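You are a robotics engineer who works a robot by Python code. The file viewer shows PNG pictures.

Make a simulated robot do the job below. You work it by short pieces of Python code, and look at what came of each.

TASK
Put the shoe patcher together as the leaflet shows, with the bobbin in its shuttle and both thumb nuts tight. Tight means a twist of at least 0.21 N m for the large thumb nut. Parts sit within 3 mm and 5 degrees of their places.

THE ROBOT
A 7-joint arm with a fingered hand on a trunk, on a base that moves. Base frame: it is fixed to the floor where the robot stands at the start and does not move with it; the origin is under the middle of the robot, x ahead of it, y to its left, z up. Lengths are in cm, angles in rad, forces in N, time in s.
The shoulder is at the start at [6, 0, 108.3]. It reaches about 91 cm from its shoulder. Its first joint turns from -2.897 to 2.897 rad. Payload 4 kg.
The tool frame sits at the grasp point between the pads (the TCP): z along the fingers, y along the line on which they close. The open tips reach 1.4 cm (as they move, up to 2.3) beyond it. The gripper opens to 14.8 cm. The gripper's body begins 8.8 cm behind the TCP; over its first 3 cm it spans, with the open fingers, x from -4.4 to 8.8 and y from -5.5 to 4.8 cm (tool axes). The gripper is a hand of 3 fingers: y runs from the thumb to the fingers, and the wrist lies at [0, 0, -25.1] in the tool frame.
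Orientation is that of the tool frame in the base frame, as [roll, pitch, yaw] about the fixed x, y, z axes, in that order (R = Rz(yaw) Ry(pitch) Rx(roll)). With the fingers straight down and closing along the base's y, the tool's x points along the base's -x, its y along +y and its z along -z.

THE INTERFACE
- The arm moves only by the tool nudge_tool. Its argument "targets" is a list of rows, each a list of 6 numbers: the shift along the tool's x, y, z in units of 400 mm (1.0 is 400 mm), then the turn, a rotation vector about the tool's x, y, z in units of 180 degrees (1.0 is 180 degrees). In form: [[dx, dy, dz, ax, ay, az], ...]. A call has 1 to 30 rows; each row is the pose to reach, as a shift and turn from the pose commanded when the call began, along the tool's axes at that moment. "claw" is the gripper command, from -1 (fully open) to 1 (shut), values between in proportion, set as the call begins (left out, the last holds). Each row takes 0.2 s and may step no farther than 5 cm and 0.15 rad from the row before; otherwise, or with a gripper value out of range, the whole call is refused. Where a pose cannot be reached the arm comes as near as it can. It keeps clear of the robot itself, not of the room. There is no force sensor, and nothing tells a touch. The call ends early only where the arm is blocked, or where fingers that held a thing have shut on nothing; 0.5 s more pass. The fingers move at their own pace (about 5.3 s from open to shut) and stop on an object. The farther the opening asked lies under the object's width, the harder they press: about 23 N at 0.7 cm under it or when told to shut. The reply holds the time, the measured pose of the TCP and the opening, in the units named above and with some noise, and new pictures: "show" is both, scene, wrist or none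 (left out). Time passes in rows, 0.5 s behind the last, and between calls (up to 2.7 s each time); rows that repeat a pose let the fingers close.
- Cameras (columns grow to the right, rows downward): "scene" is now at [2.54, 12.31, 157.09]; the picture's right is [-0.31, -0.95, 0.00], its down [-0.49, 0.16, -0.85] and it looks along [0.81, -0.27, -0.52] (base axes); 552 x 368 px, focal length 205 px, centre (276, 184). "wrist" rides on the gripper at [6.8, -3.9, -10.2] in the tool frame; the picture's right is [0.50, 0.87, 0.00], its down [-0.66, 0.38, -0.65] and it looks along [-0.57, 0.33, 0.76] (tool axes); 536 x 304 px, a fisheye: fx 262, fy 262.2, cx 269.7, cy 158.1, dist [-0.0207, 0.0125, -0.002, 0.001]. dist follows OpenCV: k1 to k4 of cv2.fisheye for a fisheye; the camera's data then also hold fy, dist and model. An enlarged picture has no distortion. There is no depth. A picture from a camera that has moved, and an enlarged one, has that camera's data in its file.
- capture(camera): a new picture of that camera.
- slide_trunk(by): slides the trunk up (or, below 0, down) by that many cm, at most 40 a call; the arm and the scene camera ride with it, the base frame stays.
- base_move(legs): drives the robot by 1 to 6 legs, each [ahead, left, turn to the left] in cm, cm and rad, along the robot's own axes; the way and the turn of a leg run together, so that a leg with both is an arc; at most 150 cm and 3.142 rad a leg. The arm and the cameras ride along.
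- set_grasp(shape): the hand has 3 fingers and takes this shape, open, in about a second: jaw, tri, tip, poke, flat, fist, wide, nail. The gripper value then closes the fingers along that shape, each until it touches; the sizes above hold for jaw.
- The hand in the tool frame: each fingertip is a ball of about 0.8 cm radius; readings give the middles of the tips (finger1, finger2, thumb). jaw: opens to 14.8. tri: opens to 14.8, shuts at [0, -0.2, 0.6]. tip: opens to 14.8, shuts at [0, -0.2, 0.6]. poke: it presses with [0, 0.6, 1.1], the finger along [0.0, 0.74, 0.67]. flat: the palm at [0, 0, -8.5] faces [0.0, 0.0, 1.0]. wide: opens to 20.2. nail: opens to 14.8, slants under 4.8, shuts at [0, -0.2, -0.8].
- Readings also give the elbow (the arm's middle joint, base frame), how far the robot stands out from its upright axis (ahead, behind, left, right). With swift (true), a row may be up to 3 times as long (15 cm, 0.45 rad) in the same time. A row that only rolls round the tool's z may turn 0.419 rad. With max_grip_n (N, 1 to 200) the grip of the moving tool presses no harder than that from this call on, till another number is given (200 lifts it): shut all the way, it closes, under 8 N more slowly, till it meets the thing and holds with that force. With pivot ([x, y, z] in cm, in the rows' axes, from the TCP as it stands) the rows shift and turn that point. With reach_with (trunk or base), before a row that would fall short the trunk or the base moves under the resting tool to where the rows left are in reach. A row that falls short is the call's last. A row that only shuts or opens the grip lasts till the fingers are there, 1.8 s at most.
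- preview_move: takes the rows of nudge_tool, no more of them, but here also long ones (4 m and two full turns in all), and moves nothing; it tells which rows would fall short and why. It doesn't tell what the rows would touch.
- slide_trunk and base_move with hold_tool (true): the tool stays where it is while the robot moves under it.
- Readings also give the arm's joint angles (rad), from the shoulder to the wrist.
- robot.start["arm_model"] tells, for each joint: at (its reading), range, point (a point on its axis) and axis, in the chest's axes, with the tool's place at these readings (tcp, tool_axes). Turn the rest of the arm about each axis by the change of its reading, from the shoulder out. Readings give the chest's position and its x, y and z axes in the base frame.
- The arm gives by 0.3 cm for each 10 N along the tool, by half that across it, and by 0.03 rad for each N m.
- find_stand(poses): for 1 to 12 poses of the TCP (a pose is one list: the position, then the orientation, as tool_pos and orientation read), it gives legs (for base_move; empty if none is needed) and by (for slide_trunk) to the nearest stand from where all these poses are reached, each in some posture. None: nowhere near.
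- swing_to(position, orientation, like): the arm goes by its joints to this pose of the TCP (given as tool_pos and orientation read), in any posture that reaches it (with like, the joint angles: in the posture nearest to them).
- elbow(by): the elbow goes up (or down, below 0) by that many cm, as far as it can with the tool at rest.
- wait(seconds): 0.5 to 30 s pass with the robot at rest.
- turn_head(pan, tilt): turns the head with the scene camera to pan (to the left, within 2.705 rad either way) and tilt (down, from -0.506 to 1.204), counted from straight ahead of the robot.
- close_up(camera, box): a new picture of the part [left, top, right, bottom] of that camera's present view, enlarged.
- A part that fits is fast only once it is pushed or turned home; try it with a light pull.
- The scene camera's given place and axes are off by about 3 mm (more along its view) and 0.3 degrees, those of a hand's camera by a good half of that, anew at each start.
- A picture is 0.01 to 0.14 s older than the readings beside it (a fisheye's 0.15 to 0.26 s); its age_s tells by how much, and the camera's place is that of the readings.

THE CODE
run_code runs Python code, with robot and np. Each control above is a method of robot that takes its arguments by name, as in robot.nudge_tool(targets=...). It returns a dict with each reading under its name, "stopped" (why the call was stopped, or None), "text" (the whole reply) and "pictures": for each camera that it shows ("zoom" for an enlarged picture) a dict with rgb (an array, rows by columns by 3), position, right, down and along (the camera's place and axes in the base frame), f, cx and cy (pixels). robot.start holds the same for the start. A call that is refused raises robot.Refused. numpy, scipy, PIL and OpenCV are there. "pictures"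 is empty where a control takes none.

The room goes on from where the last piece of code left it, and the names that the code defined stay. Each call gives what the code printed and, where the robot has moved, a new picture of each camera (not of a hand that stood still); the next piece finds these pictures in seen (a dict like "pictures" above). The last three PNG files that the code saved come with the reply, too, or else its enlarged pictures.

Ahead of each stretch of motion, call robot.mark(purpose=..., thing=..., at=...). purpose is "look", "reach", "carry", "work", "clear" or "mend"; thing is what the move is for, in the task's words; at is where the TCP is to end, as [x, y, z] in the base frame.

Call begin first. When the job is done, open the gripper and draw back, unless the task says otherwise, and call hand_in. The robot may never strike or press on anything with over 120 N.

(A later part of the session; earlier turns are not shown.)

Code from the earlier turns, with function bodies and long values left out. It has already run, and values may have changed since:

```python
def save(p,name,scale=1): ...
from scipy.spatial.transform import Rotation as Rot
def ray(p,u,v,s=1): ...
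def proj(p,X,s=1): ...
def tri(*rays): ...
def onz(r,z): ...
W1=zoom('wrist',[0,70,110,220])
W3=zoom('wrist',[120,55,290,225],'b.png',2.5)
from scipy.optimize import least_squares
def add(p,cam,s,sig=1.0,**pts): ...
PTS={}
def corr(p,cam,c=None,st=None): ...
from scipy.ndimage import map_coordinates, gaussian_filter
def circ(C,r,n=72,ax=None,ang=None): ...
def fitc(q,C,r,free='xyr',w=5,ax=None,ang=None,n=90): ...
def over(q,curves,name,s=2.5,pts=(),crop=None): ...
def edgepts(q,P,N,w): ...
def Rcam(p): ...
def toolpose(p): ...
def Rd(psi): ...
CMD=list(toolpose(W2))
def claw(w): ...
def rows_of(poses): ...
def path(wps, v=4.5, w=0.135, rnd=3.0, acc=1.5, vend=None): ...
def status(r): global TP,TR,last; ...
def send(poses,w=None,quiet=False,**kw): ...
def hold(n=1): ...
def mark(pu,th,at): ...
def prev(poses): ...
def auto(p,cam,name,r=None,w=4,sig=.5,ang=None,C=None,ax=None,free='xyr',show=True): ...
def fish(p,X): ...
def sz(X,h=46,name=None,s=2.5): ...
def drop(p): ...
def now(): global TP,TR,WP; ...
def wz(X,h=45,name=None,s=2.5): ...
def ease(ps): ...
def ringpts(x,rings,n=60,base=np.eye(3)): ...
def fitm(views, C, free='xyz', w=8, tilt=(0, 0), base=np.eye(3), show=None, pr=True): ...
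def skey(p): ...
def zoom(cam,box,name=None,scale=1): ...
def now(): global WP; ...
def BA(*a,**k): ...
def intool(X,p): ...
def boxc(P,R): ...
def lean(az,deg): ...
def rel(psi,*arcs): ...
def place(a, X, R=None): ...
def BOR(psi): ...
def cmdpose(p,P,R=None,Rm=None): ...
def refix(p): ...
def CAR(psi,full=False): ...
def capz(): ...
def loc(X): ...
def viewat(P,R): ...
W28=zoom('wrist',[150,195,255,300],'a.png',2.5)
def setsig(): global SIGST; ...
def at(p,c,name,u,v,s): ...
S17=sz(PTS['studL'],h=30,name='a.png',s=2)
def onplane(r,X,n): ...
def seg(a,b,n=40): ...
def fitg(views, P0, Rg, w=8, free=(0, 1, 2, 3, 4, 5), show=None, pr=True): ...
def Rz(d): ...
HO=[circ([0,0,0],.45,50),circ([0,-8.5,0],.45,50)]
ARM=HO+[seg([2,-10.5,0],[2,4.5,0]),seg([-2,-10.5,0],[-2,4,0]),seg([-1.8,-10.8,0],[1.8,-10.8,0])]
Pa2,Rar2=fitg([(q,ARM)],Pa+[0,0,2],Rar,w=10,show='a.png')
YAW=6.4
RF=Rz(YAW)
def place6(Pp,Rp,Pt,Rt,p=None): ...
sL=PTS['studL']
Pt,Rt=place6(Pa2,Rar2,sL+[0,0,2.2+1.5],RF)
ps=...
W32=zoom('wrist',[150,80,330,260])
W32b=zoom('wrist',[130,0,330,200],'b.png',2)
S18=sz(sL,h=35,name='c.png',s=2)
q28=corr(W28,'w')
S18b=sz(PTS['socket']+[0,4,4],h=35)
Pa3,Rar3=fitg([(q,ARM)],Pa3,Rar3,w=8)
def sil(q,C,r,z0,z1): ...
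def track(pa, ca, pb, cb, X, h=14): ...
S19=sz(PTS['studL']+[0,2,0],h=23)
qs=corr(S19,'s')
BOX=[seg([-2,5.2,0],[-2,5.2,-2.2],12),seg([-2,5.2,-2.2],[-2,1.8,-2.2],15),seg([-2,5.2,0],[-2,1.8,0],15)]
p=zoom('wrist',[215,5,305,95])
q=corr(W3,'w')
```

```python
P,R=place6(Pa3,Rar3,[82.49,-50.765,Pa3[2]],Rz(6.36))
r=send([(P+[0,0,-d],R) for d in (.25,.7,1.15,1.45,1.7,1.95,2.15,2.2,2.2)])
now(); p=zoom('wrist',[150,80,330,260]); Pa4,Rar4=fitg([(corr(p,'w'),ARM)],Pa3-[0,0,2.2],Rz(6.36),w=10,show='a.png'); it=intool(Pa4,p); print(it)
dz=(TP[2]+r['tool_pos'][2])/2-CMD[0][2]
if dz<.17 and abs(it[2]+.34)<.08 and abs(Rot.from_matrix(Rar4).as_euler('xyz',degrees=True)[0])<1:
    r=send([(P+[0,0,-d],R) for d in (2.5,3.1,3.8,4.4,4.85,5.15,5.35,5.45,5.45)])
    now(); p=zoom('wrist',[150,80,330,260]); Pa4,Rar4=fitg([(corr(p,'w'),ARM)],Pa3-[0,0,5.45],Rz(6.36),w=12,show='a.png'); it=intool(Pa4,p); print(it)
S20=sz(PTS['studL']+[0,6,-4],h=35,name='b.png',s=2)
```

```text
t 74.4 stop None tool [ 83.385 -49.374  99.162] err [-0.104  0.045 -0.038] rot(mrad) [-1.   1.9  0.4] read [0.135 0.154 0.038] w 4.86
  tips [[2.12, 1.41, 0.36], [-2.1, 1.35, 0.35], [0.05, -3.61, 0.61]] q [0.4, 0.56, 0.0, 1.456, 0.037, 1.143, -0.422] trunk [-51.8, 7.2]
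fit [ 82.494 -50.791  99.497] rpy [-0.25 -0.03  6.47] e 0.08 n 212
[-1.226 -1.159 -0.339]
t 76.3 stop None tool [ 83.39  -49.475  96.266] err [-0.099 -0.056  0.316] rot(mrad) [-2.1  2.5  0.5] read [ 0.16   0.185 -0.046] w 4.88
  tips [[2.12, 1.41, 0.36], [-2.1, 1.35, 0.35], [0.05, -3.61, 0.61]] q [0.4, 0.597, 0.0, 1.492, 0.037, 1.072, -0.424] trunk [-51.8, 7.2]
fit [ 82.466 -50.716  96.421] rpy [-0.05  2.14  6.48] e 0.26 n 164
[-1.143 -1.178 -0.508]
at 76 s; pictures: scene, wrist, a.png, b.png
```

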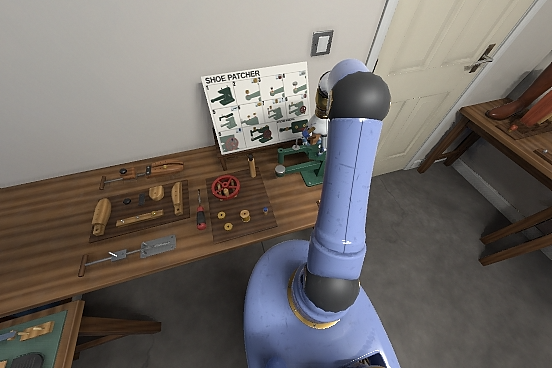

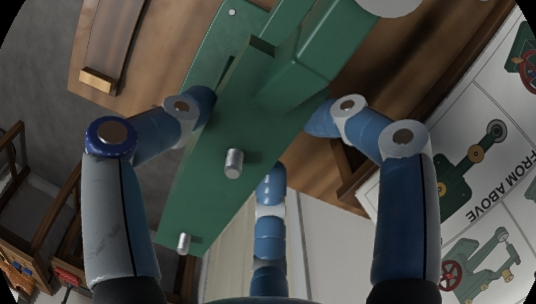

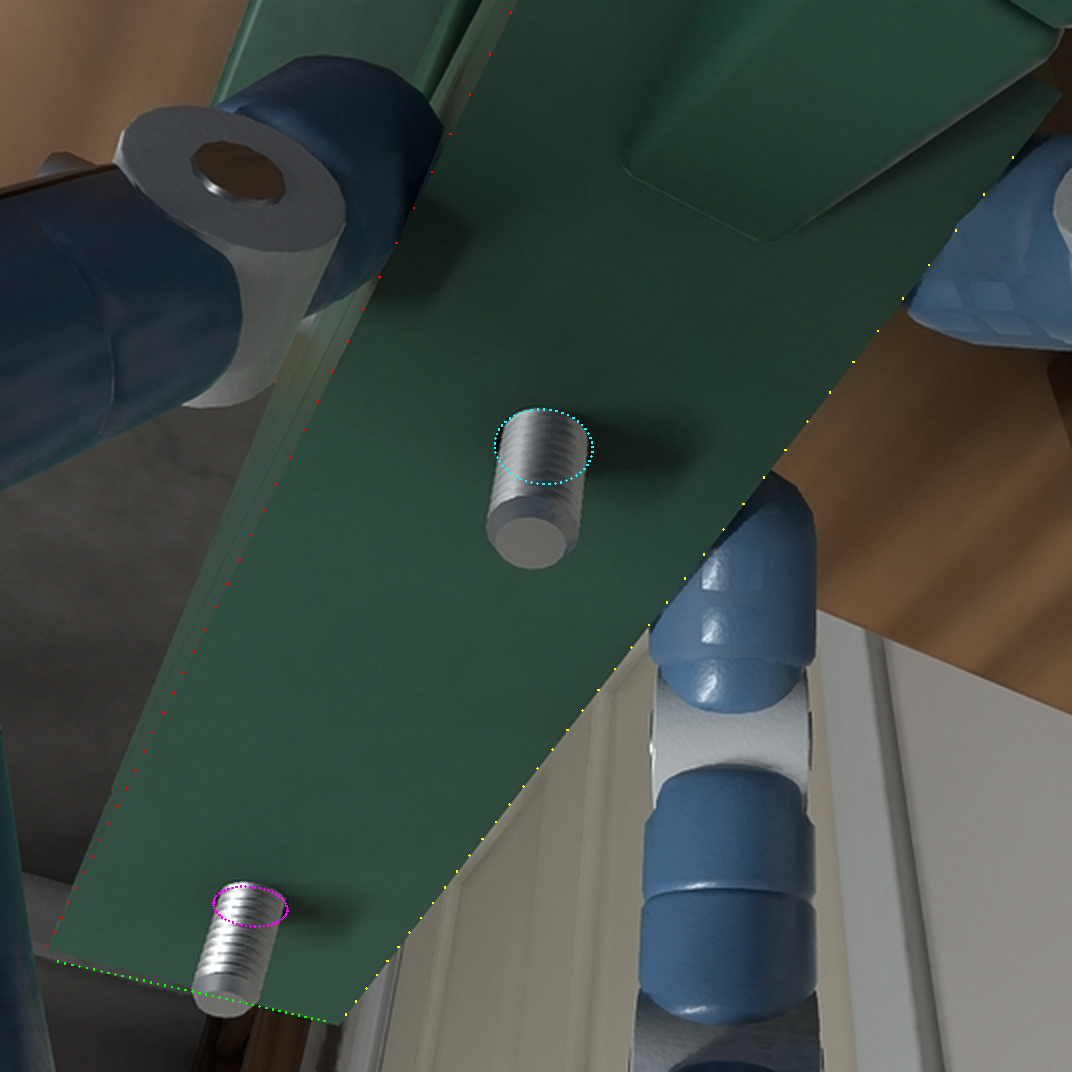

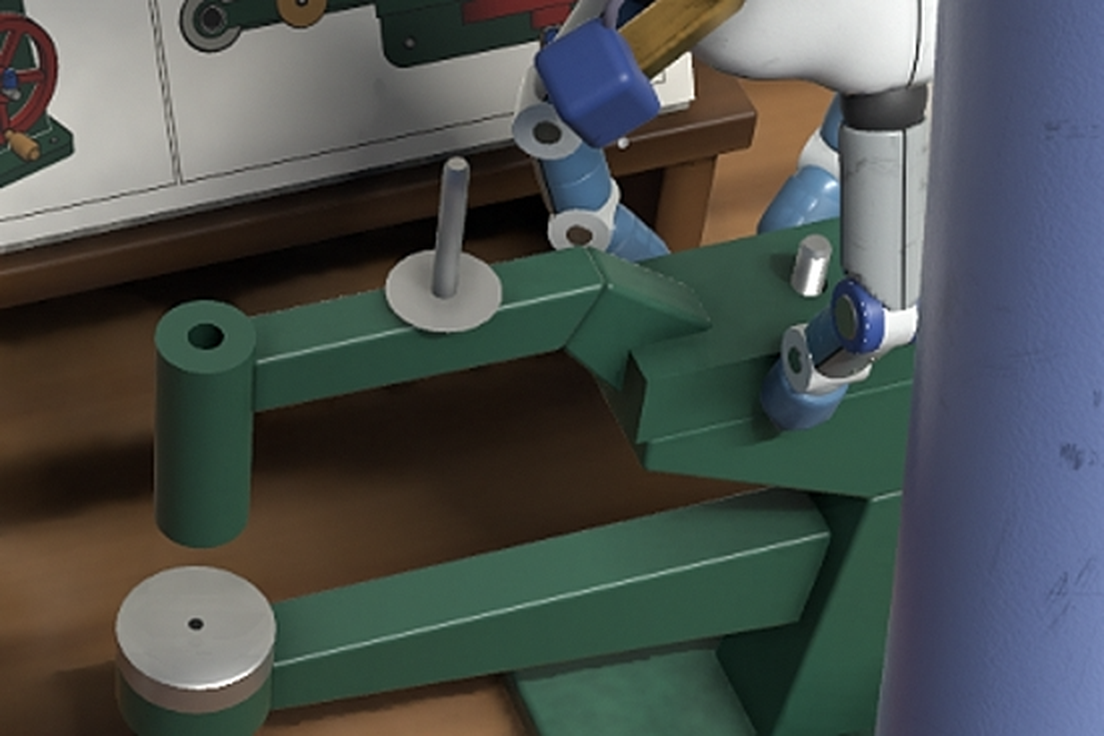

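```python
P=CMD[0].copy(); R=CMD[1]; mark('clear','top arm',P+[0,0,5])
r=send(ease([(P+[0,0,d],R) for d in (.2,.3,.5,1.3,2.8,4.2,5.0)]),w=7.2)
now(); W33=zoom('wrist',[170,40,340,210],'a.png',2)
for n in ('studL','studR','scrFL'): auto(wz(PTS[n],28),'w',n,w=7 if n!='scrFL' else 4)
nb=PTS['nutB']; gn=np.array([nb[0],nb[1],80.3]); mark('reach','thumb nut',gn)
ps=ease(path([([80,-48.5,104],Rd(-80)),([70,-38,103],Rd(-58)),(gn+[0,0,12],Rd(0)),(gn+[0,0,3.5],Rd(0))],v=4,acc=1.3,rnd=4)); prev(ps)
r=send(ps,w=4.2)
now(); W34=wz(nb,55,'b.png',2); auto(W34,'w','nutB',w=14)
for n in ('hub','nutA'): auto(wz(PTS[n],35),'w',n,w=12)
S21=sz(PTS['studL']+[0,2,-4],h=46,name='c.png',s=2.5)
```

```text
t 78.2 stop None tool [ 83.441 -49.402 100.903] err [-0.048  0.017 -0.046] rot(mrad) [0.  2.5 0.7] read [ 0.119  0.102 -0.033] w 7.19
  tips [[3.8, 2.24, 0.64], [-3.74, 2.15, 0.58], [0.01, -4.37, 0.63]] q [0.4, 0.546, -0.002, 1.426, 0.037, 1.189, -0.422] trunk [-51.8, 7.2]
studL [ 82.521 -50.75   98.002   0.302] 0.19 89 
studR [ 83.506 -59.393  97.916   0.304] 0.12 88 
scrFL [ 78.105 -48.024  79.338   0.321] 0.55 43 REJECT
20 every row is in reach
fingertips at the last pose, as now bent (base frame): [[64.9, -6.4, 83.2], [72.5, -6.4, 83.2], [68.7, -13.0, 83.2]]
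t 82.3 stop None tool [68.58  -8.65  83.819] err [-0.045  0.027  0.019] rot(mrad) [-3.  -0.1  0.2] read [ 0.04   0.03  -0.089] w 4.21
  tips [[2.48, 1.38, 0.66], [-2.5, 1.51, 0.57], [0.02, -2.93, 0.58]] q [-0.271, 0.654, 0.351, 1.916, -0.361, 0.634, -0.609] trunk [-51.8, 7.2]
nutB [68.628 -8.731 80.017  0.429] 0.09 90 
hub [ 81.453 -11.119  82.534   0.531] 0.52 28 REJECT
nutA [ 63.193 -11.17   80.015   0.429] 0.17 90
at 82 s; pictures: scene, wrist, a.png, b.png, c.png
```

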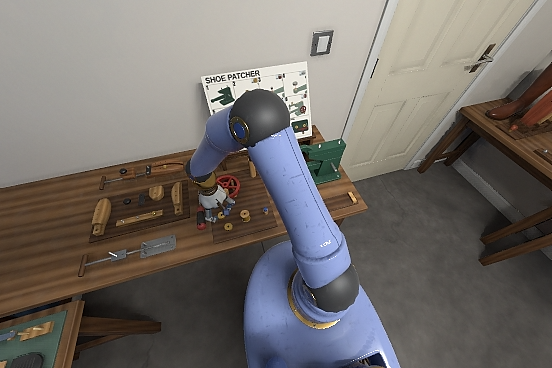

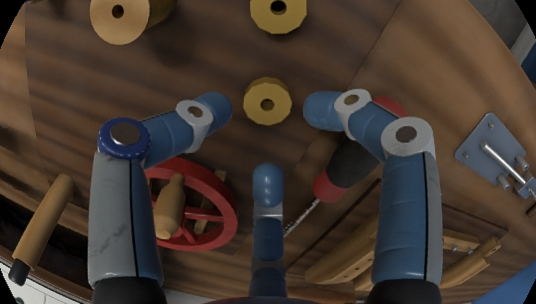

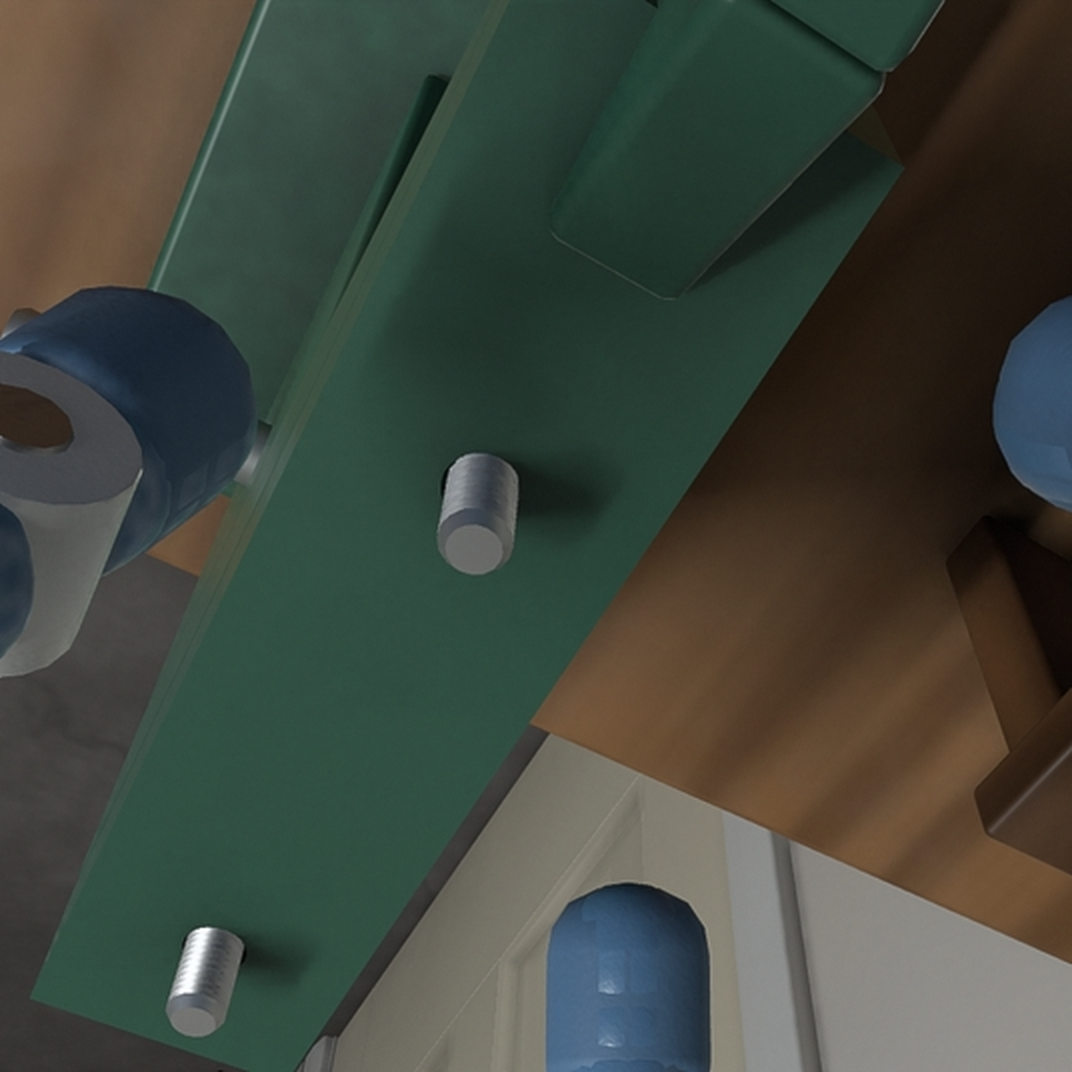

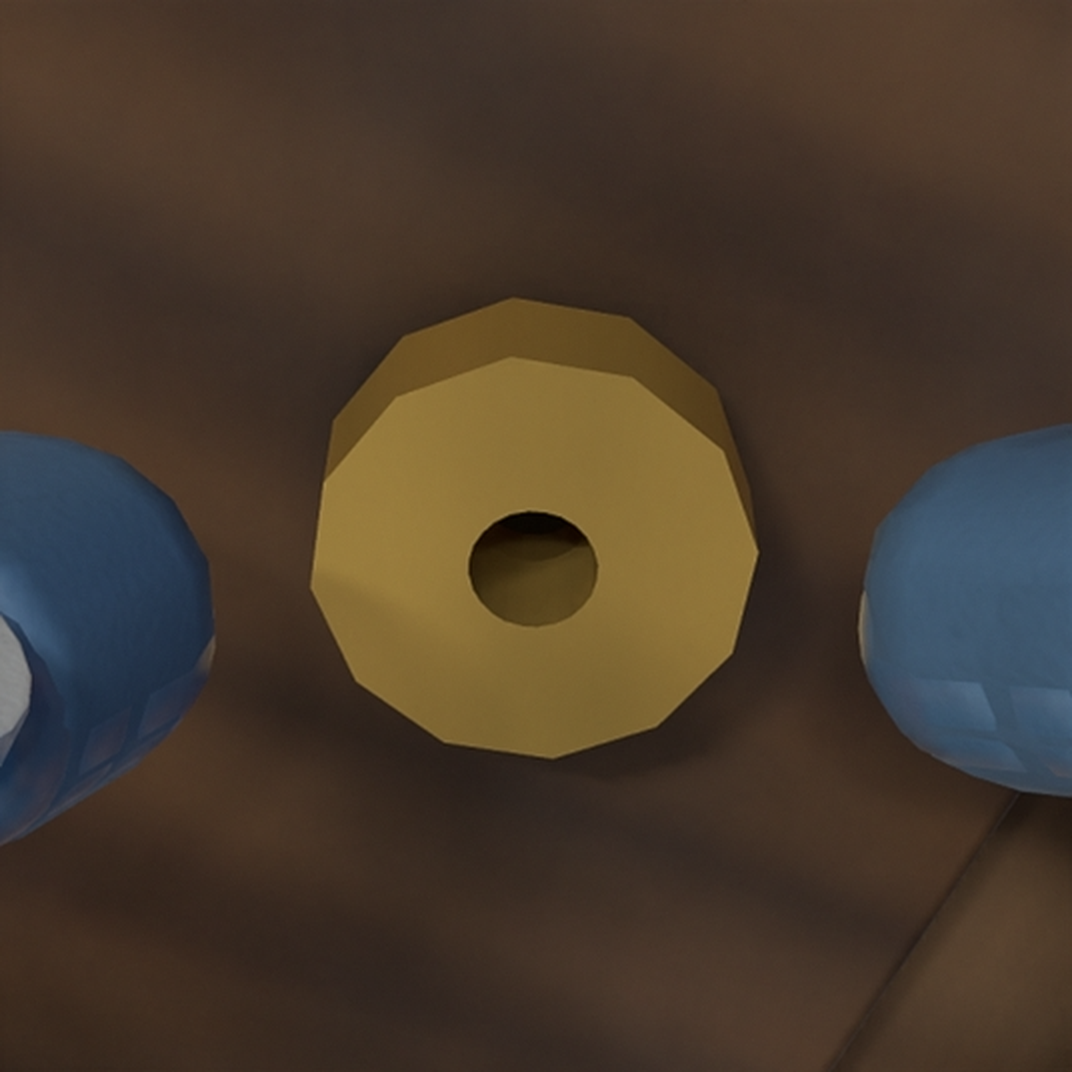

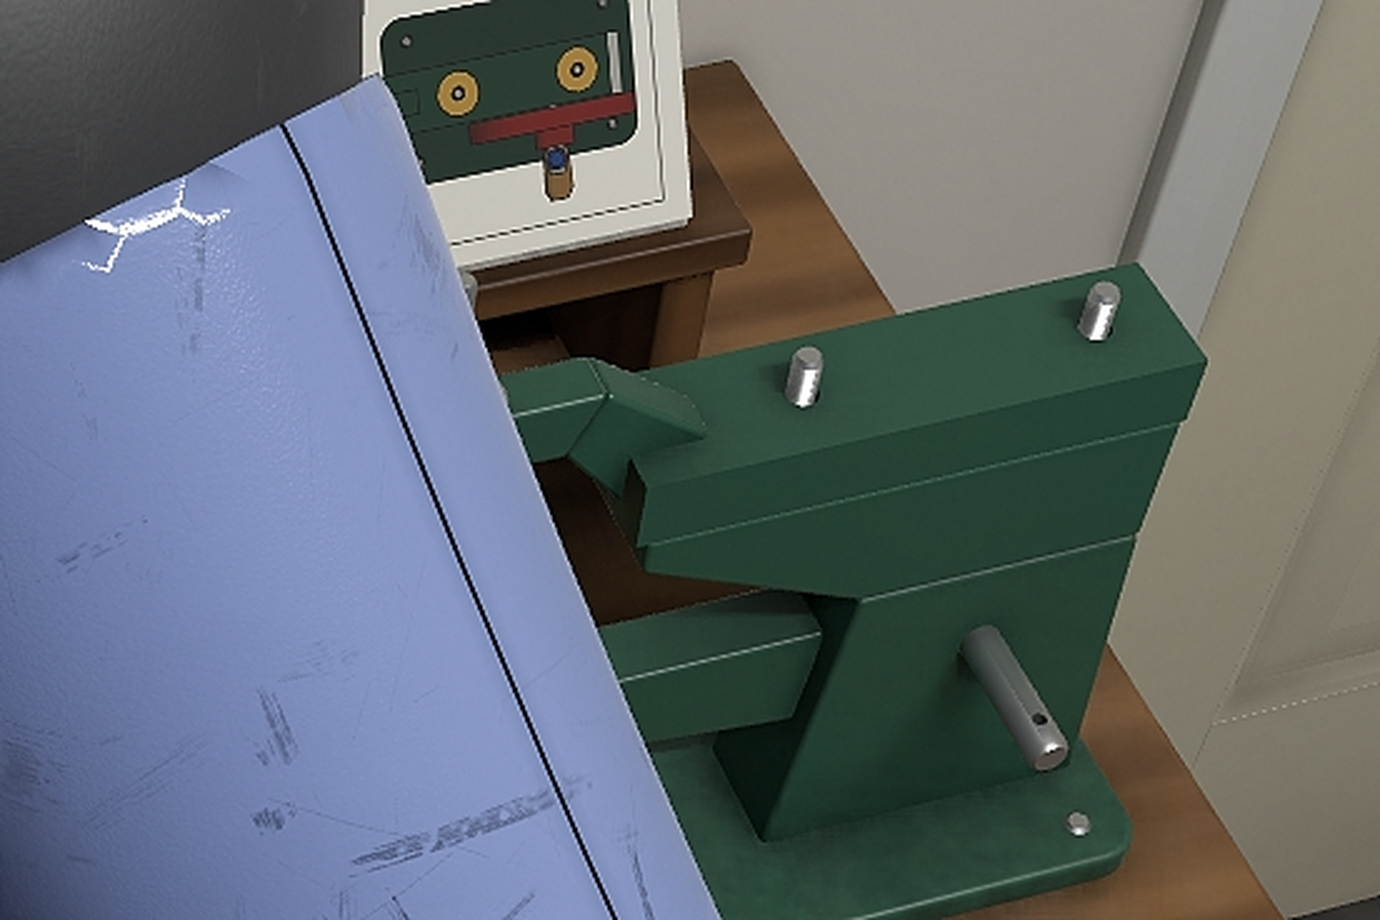

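```python
add(S21,'s',2.5,1.0,studL=(808,356),studR=(1105,291),xhole=(1040,719),scrFR=(1079,823))
BA(['studL','studR','nutA','nutB'],states=3)
def nutm(Rn,camdir=None,faces=range(12),bottom=True):
    cs=[circ([0,0,0],.43,50)]
    for k in faces:
        a,b=[1.5*np.array([np.cos(t),np.sin(t),0]) for t in np.radians([30*k,30*k+30])]
        cs.append(seg(a*.9+b*.1,a*.1+b*.9,8))
        if bottom and camdir is not None and (Rn@(a+b))@camdir/np.linalg.norm(a+b)>.75: cs.append(seg(a*.9+b*.1,a*.1+b*.9,8)-[0,0,.9])
    return cs
def fitnut(p,C,yaw=None,w=8,free=(0,1,2,3,4,5),show=None,pr=True):
    q=corr(p,'w'); cd=q['position']-C; cd[2]=0; cd/=np.linalg.norm(cd)
    C=fitc(q,C,.43,'xy',w=w)[0][:3]
    if yaw is None:
        img=gaussian_filter(q['rgb'].astype(float),(1.2,1.2,0)); G=np.sqrt(sum((np.gradient(img,axis=a)**2).sum(2) for a in (0,1))); sc=[]
        for y in np.arange(0,30,1.):
            P=proj(q,C+np.concatenate(nutm(None)[1:])@Rz(y).T); sc.append(map_coordinates(G,[P[:,1]-.5,P[:,0]-.5],order=1).mean())
        yaw=float(np.argmax(sc))
    return fitg([(q,nutm(Rz(yaw),cd))],C,Rz(yaw),w=5,free=free,show=show,pr=pr)
Pn,Rn=fitnut(W34,PTS['nutB'])
ny=Rot.from_matrix(Rn).as_euler('xyz',degrees=True)[2]; psi=(ny+15+15)%30-15; print('psi',psi)
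q=corr(W33,'w'); print('neck',RF.T@(onz(ray(q,555,232,2),96.53)-PTS['studL']),RF.T@(onz(ray(q,668,297,2),96.53)-PTS['studL']))
nb=PTS['nutB']; gn=np.array([nb[0],nb[1],80.24]); mark('reach','thumb nut',gn)
r=send(path([(gn,Rd(psi))],v=1.5,acc=.8))
r=send(hold(3),w=2.0,max_grip_n=10)
now(); W35=zoom('wrist',[210,75,326,191]); Pn,Rn=fitnut(W35,PTS['nutB'],w=14,show='a.png'); itn=intool(Pn,W35); print(itn)
```

```text
st [ 27.59 -23.39 153.76] [ 0.005 -0.004 -0.006] [-0.1  0.  -0.1] [0.08 0.08 0.09]
st [ 78.77 -43.51 111.5 ] [-0.004 -0.06  -0.051] [1.3 0.6 0.3] [0.03 0.03 0.04]
st [ 61.76 -12.57  94.16] [-0.015  0.015  0.009] [0.6 0.1 0.4] [0.03 0.03 0.03]
cost 69.0 calw [0.1549, -0.0338, 0.1288, 0.0011, -0.0033, 0.0021] sd [0.0299, 0.1103, 0.1406, 0.001, 0.001, 0.001]
cals [-0.019, -0.1714, 0.0566, 0.0008, -0.0021, -0.0021]
studL [ 82.507 -50.754  98.03 ] [0.04 0.04 0.18] 0.3 [1.4 0.3 0.6 0.6 0.6 0.2 0.5]
studR [ 83.459 -59.219  98.03 ] [0.05 0.05 0.18] 0.299 [1.3 0.4 0.2 1.1]
nutA [ 63.198 -11.127  79.989] [0.04 0.04 0.18] 0.43 [0.4 0.1 0.3 0.3 0.1]
nutB [68.642 -8.679 79.993] [0.04 0.04 0.18] 0.43 [0.2 0.3 0.3 0.2 0.4 0.  0.2 0.1 0.2 0.6 0.5 0.1 0.5 0.1]
fit [68.626 -8.688 80.025] rpy [-0.13 -0.03  4.89] e 0.09 n 170
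psi -10.10717313234045
neck [-0.636  2.867 -1.5  ] [ 0.698  2.866 -1.5  ]
t 83.6 stop None tool [68.522 -8.566 80.249] err [-0.12   0.113  0.009] rot(mrad) [-4.5  4.   5.2] read [0.188 0.016 0.131] w 4.22
  tips [[2.48, 1.38, 0.66], [-2.53, 1.5, 0.44], [0.02, -2.93, 0.58]] q [-0.332, 0.73, 0.272, 1.906, -0.346, 0.559, -0.449] trunk [-51.8, 7.2]
t 85.0 stop None tool [68.573 -8.505 80.145] err [-0.069  0.174 -0.095] rot(mrad) [-3.5  2.2 -2.9] read [ 0.167 -0.015  0.185] w 2.72
  tips [[1.72, 1.04, 0.52], [-1.73, 0.97, 0.52], [-0.03, -1.95, 0.47]] q [-0.335, 0.73, 0.271, 1.906, -0.346, 0.555, -0.442] trunk [-51.8, 7.2]
fit [68.706 -8.661 80.107] rpy [0.88 0.49 4.04] e 0.09 n 146
[-0.06   0.029  0.133]
at 85 s; pictures: scene, wrist, a.png
```

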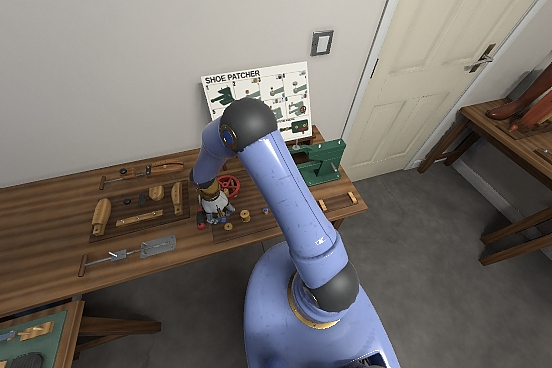

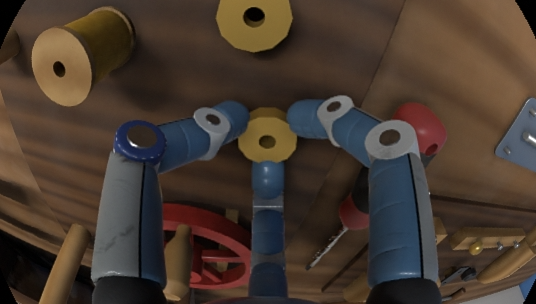

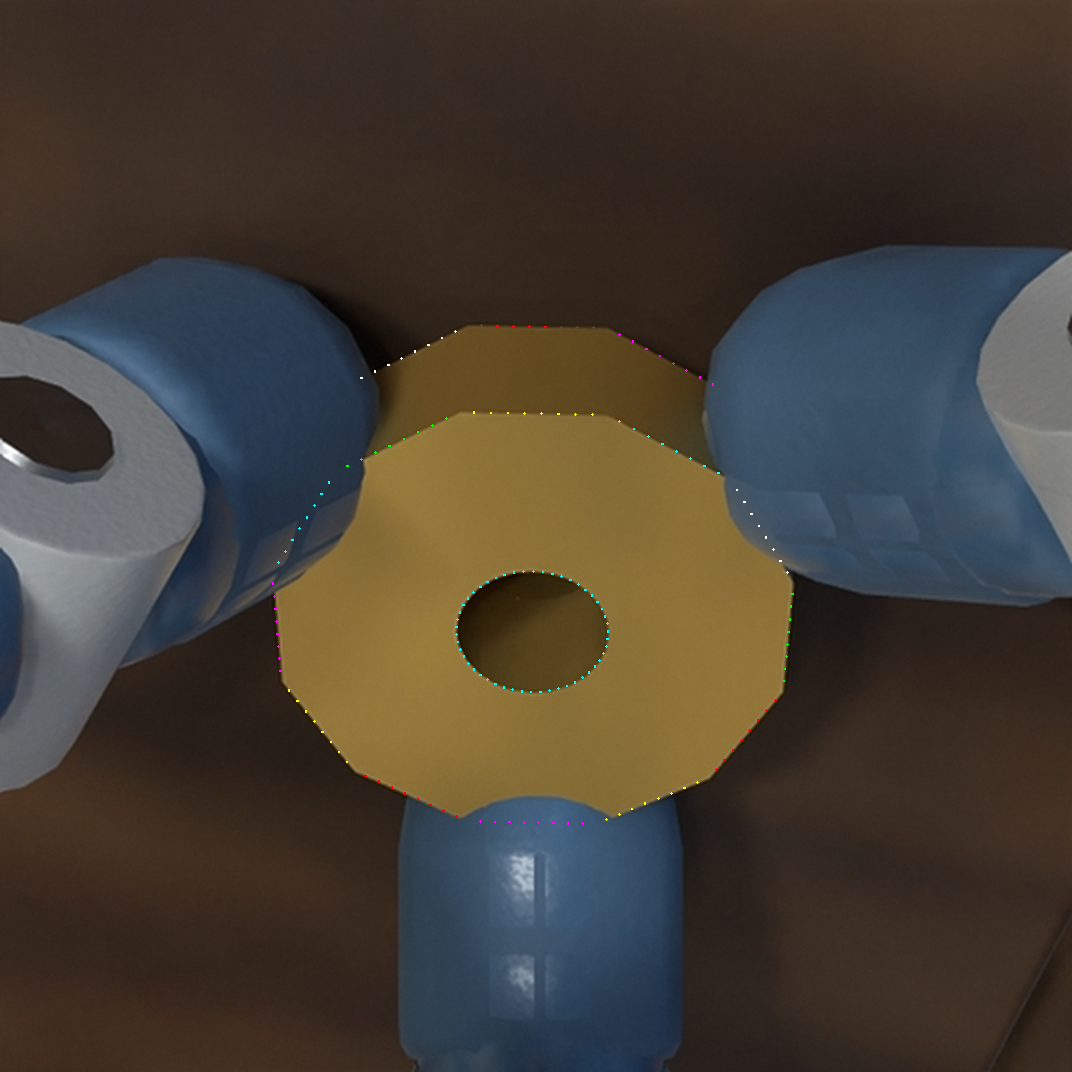

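```python
sL=PTS['studL']; mark('carry','thumb nut',sL+[0,0,1.2])
ps=ease(path([(CMD[0]+[0,0,9],None),([70,-36,102],Rd(28)),([77.5,-48.5,104],Rd(50)),(sL+[0,0,5.6],Rd(55)),(sL+[0,0,4.7],Rd(55))],v=4,acc=1.2,rnd=4)); prev(ps)
r=send(ps)
now(); W36=zoom('wrist',[210,60,326,176],'b.png',2); Pn,Rn=fitnut(W36,CMD[0]+CMD[1]@itn,w=12,show='a.png'); itn=intool(Pn,W36); print(itn)
print(fitc(corr(W36,'w'),sL,.3,'xy',w=10))
S22=sz(sL,h=30,name='c.png',s=2)
```

```text
20 every row is in reach
fingertips at the last pose, as now bent (base frame): [[80.7, -51.5, 102.2], [82.8, -48.6, 102.2], [84.1, -51.8, 102.2]]
t 89.3 stop None tool [ 82.451 -50.745 102.73 ] err [-0.056  0.008  0.001] rot(mrad) [ 2.  -6.3  2.6] read [0.299 0.065 0.03 ] w 2.61
  tips [[1.67, 0.98, 0.67], [-1.7, 1.11, 0.55], [-0.03, -1.95, 0.47]] q [0.668, 0.518, 0.367, 1.447, -0.188, 1.206, -2.698] trunk [-51.8, 7.2]
fit [ 82.497 -50.674 102.54 ] rpy [-0.13 -0.55  9.61] e 0.11 n 144
[-0.059  0.054  0.189]
(array([ 82.508, -50.698,  98.03 ,   0.3  ]), 0.15, 86)
at 89 s; pictures: scene, wrist, b.png, a.png, c.png
```

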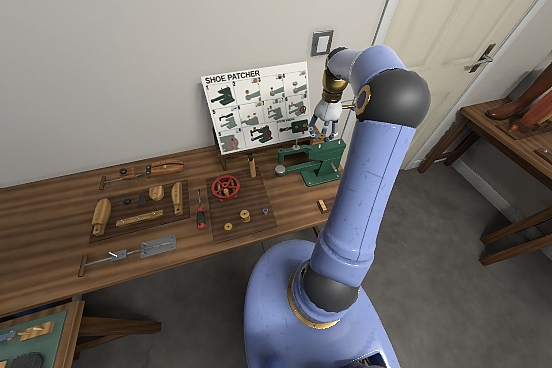

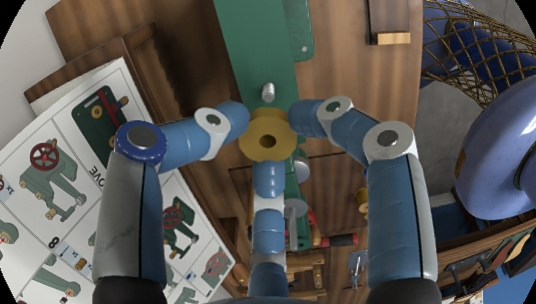

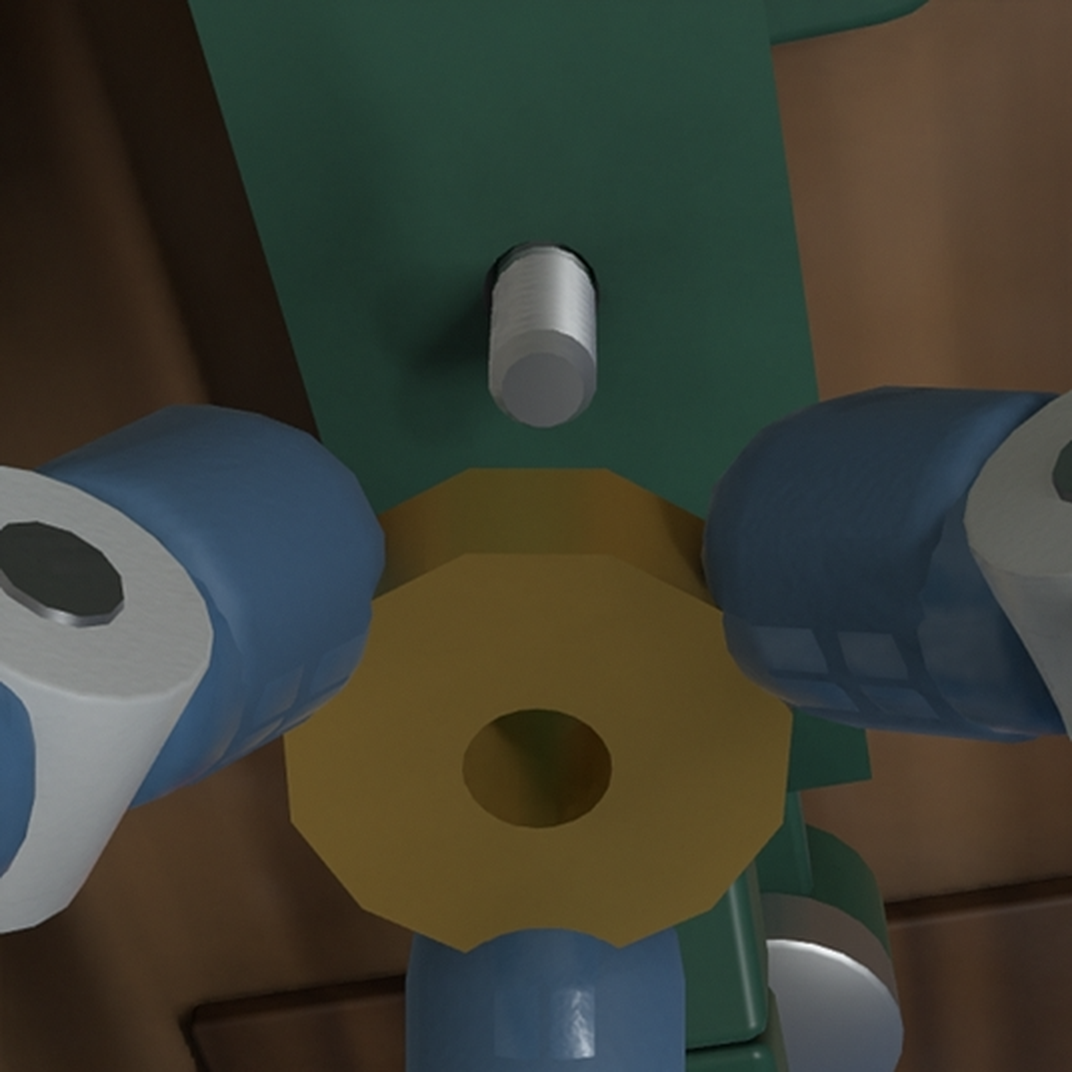

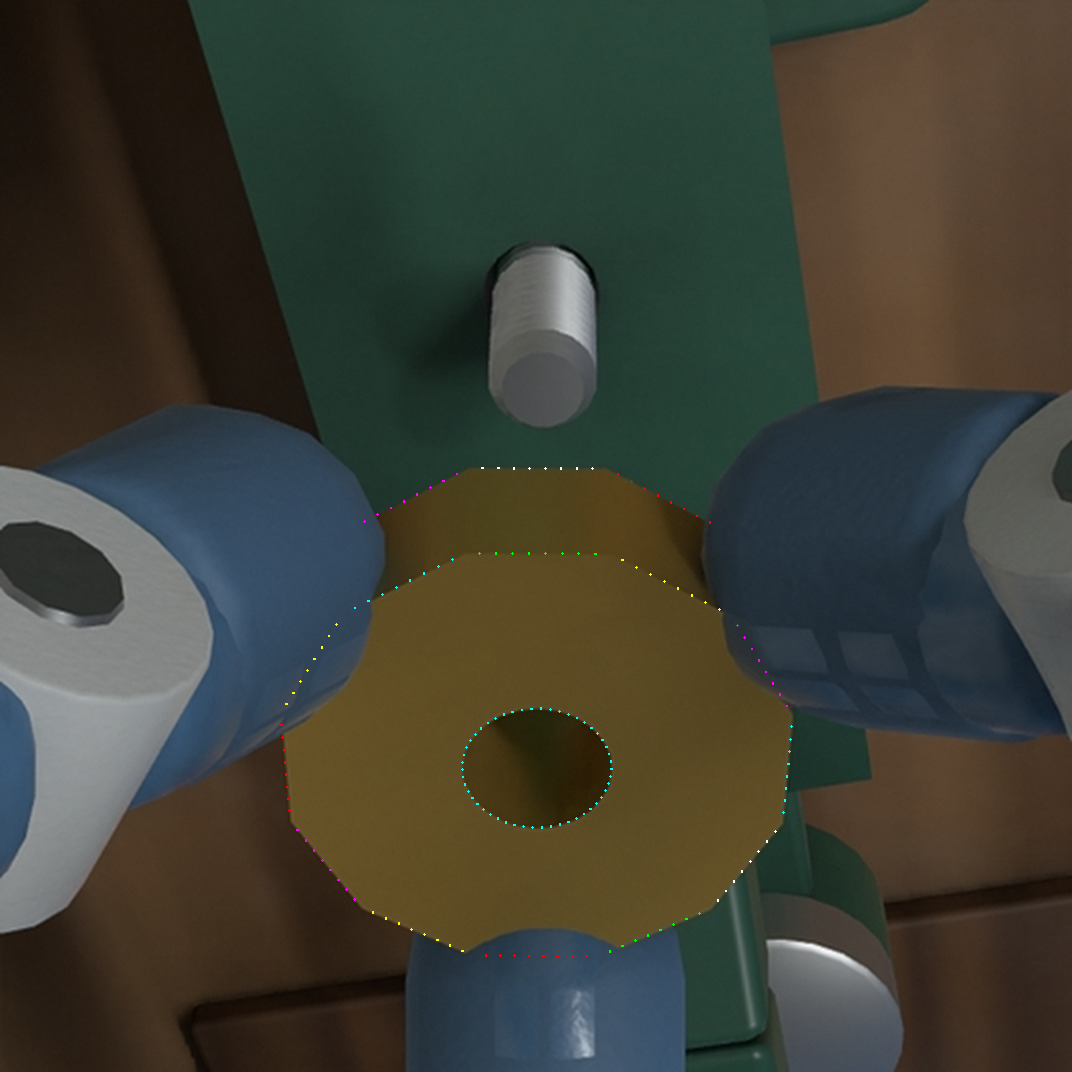

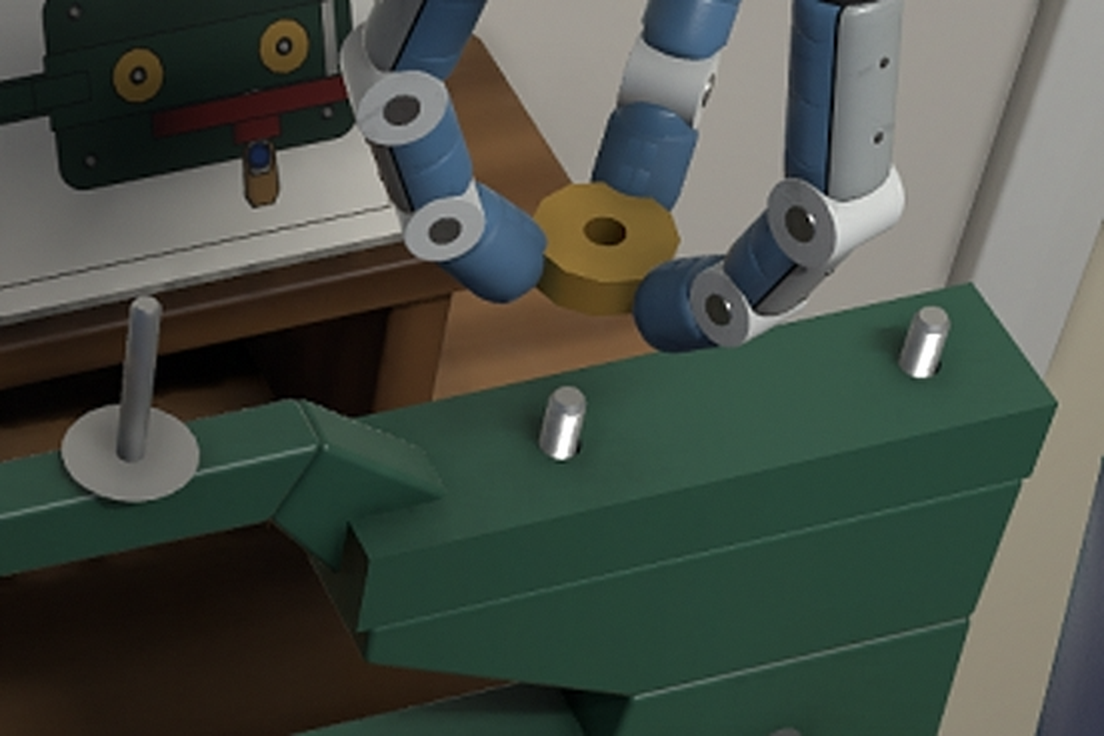

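```python
qs=corr(S22,'s'); print(fitc(qs,Pn,.43,'xy',w=3),onz(ray(qs,568,399,2),sL[2]))
AX=CMD[0][:2]+[.005,-.03]
def look(psi=None,show='a.png',w=14,stud='studL'):
    global itn,Pn,Rn,Wl
    now(); Wl=zoom('wrist',[210,70,326,186]); Pn,Rn=fitnut(Wl,CMD[0]+CMD[1]@itn,w=w,show=show); itn=intool(Pn,Wl); print('  in tool',itn)
r=send(ease(path([([*AX,99.65],None)],v=1.2,acc=.7)+[(np.array([*AX,z]),CMD[1]) for z in (99.5,99.35,99.2,99.05)]))
look()
def snut(C,name='c.png'):
    p=sz(C,h=30,name=name,s=2); qs=corr(p,'s'); v=fitc(qs,C,.43,'yz',w=5); print('  scene nut',v); return v[0]
snut([sL[0],sL[1],Pn[2]+.1])
```

```text
(array([ 82.478, -50.724, 102.54 ,   0.43 ]), 0.09, 90) [ 82.412 -50.738  98.03 ]
t 91.6 stop None tool [ 82.345 -50.658  99.   ] err [-0.167  0.126 -0.05 ] rot(mrad) [ 0.7 -6.6  3.7] read [ 0.215 -0.082 -0.01 ] w 2.64
  tips [[1.7, 1.01, 0.52], [-1.69, 1.04, 0.48], [-0.03, -1.95, 0.47]] q [0.667, 0.553, 0.358, 1.51, -0.204, 1.11, -2.684] trunk [-51.8, 7.2]
fit [ 82.514 -50.692  98.863] rpy [-0.79  0.55  9.27] e 0.1 n 147
  in tool [-0.076  0.051  0.187]
  scene nut (array([ 82.507, -50.731,  98.821,   0.43 ]), 0.12, 90)
at 92 s; pictures: scene, wrist, a.png, c.png
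```

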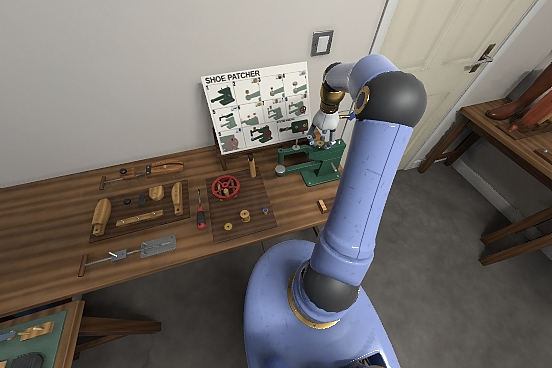

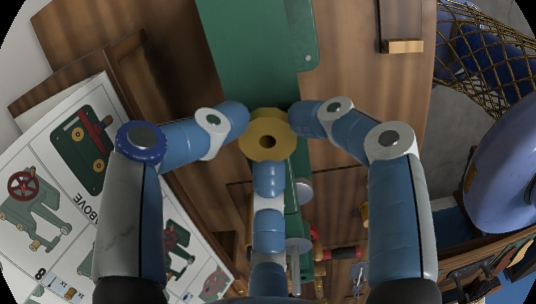

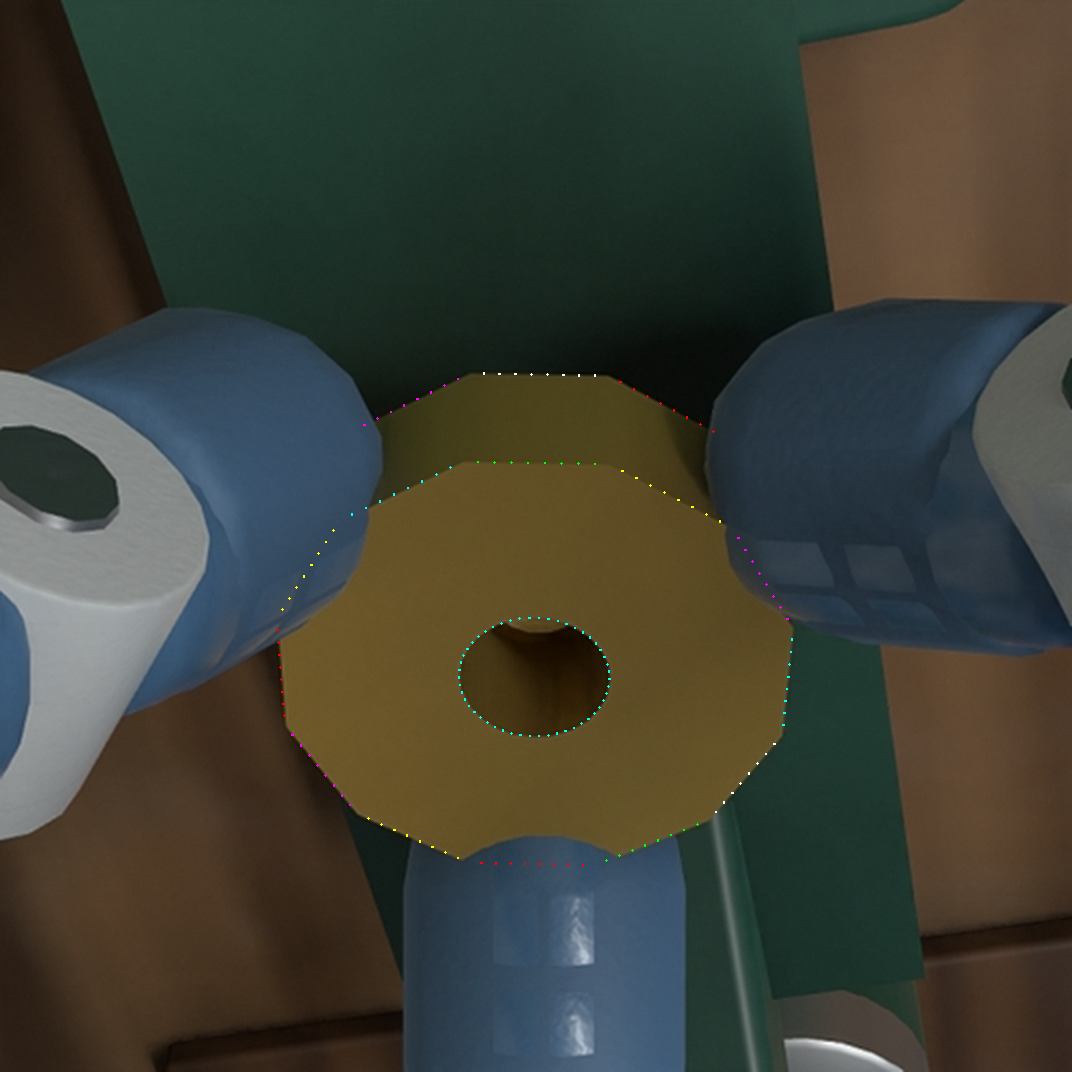

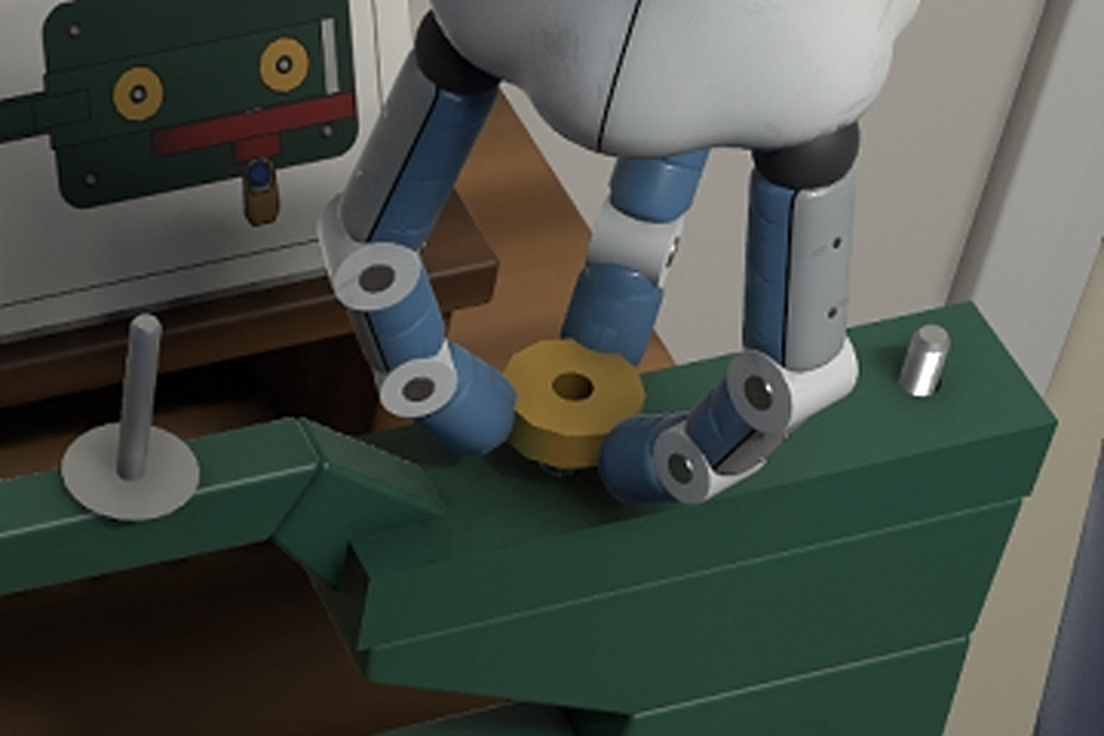

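```python
r=send([(np.array([*AX,z]),CMD[1]) for z in (98.93,98.8,98.72,98.7,98.7)])
look(); v=snut([sL[0],sL[1],Pn[2]+.1])
if v[2]-Pn[2]<.06 and itn[2]>.14:
    r=send([(np.array([*AX,z]),CMD[1]) for z in (98.58,98.46,98.38,98.35,98.35)])
    look(); v=snut([sL[0],sL[1],Pn[2]+.15])
```

```text
t 92.7 stop None tool [ 82.357 -50.725  98.673] err [-0.155  0.059 -0.027] rot(mrad) [ 1.1 -6.8  2.5] read [0.183 0.035 0.027] w 2.64
  tips [[1.7, 1.01, 0.52], [-1.7, 1.15, 0.55], [-0.03, -1.95, 0.47]] q [0.667, 0.559, 0.356, 1.515, -0.206, 1.101, -2.684] trunk [-51.8, 7.2]
fit [ 82.489 -50.704  98.503] rpy [-0.28 -0.05  9.26] e 0.12 n 149
  in tool [-0.052  0.065  0.197]
  scene nut (array([ 82.507, -50.794,  98.413,   0.43 ]), 0.12, 90)
t 93.8 stop None tool [ 82.321 -50.692  98.585] err [-0.191  0.092  0.235] rot(mrad) [ 1.3 -7.   3.6] read [ 0.239 -0.078  0.085] w 2.63
  tips [[1.7, 1.01, 0.52], [-1.7, 1.15, 0.55], [-0.03, -1.95, 0.47]] q [0.667, 0.56, 0.356, 1.517, -0.206, 1.096, -2.684] trunk [-51.8, 7.2]
fit [ 82.489 -50.71   98.23 ] rpy [-0.2   0.03  9.33] e 0.12 n 150
  in tool [-0.047  0.061  0.12 ]
  scene nut (array([ 82.507, -50.799,  98.421,   0.43 ]), 0.1, 90)
at 94 s; pictures: scene, wrist, a.png, c.png
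```

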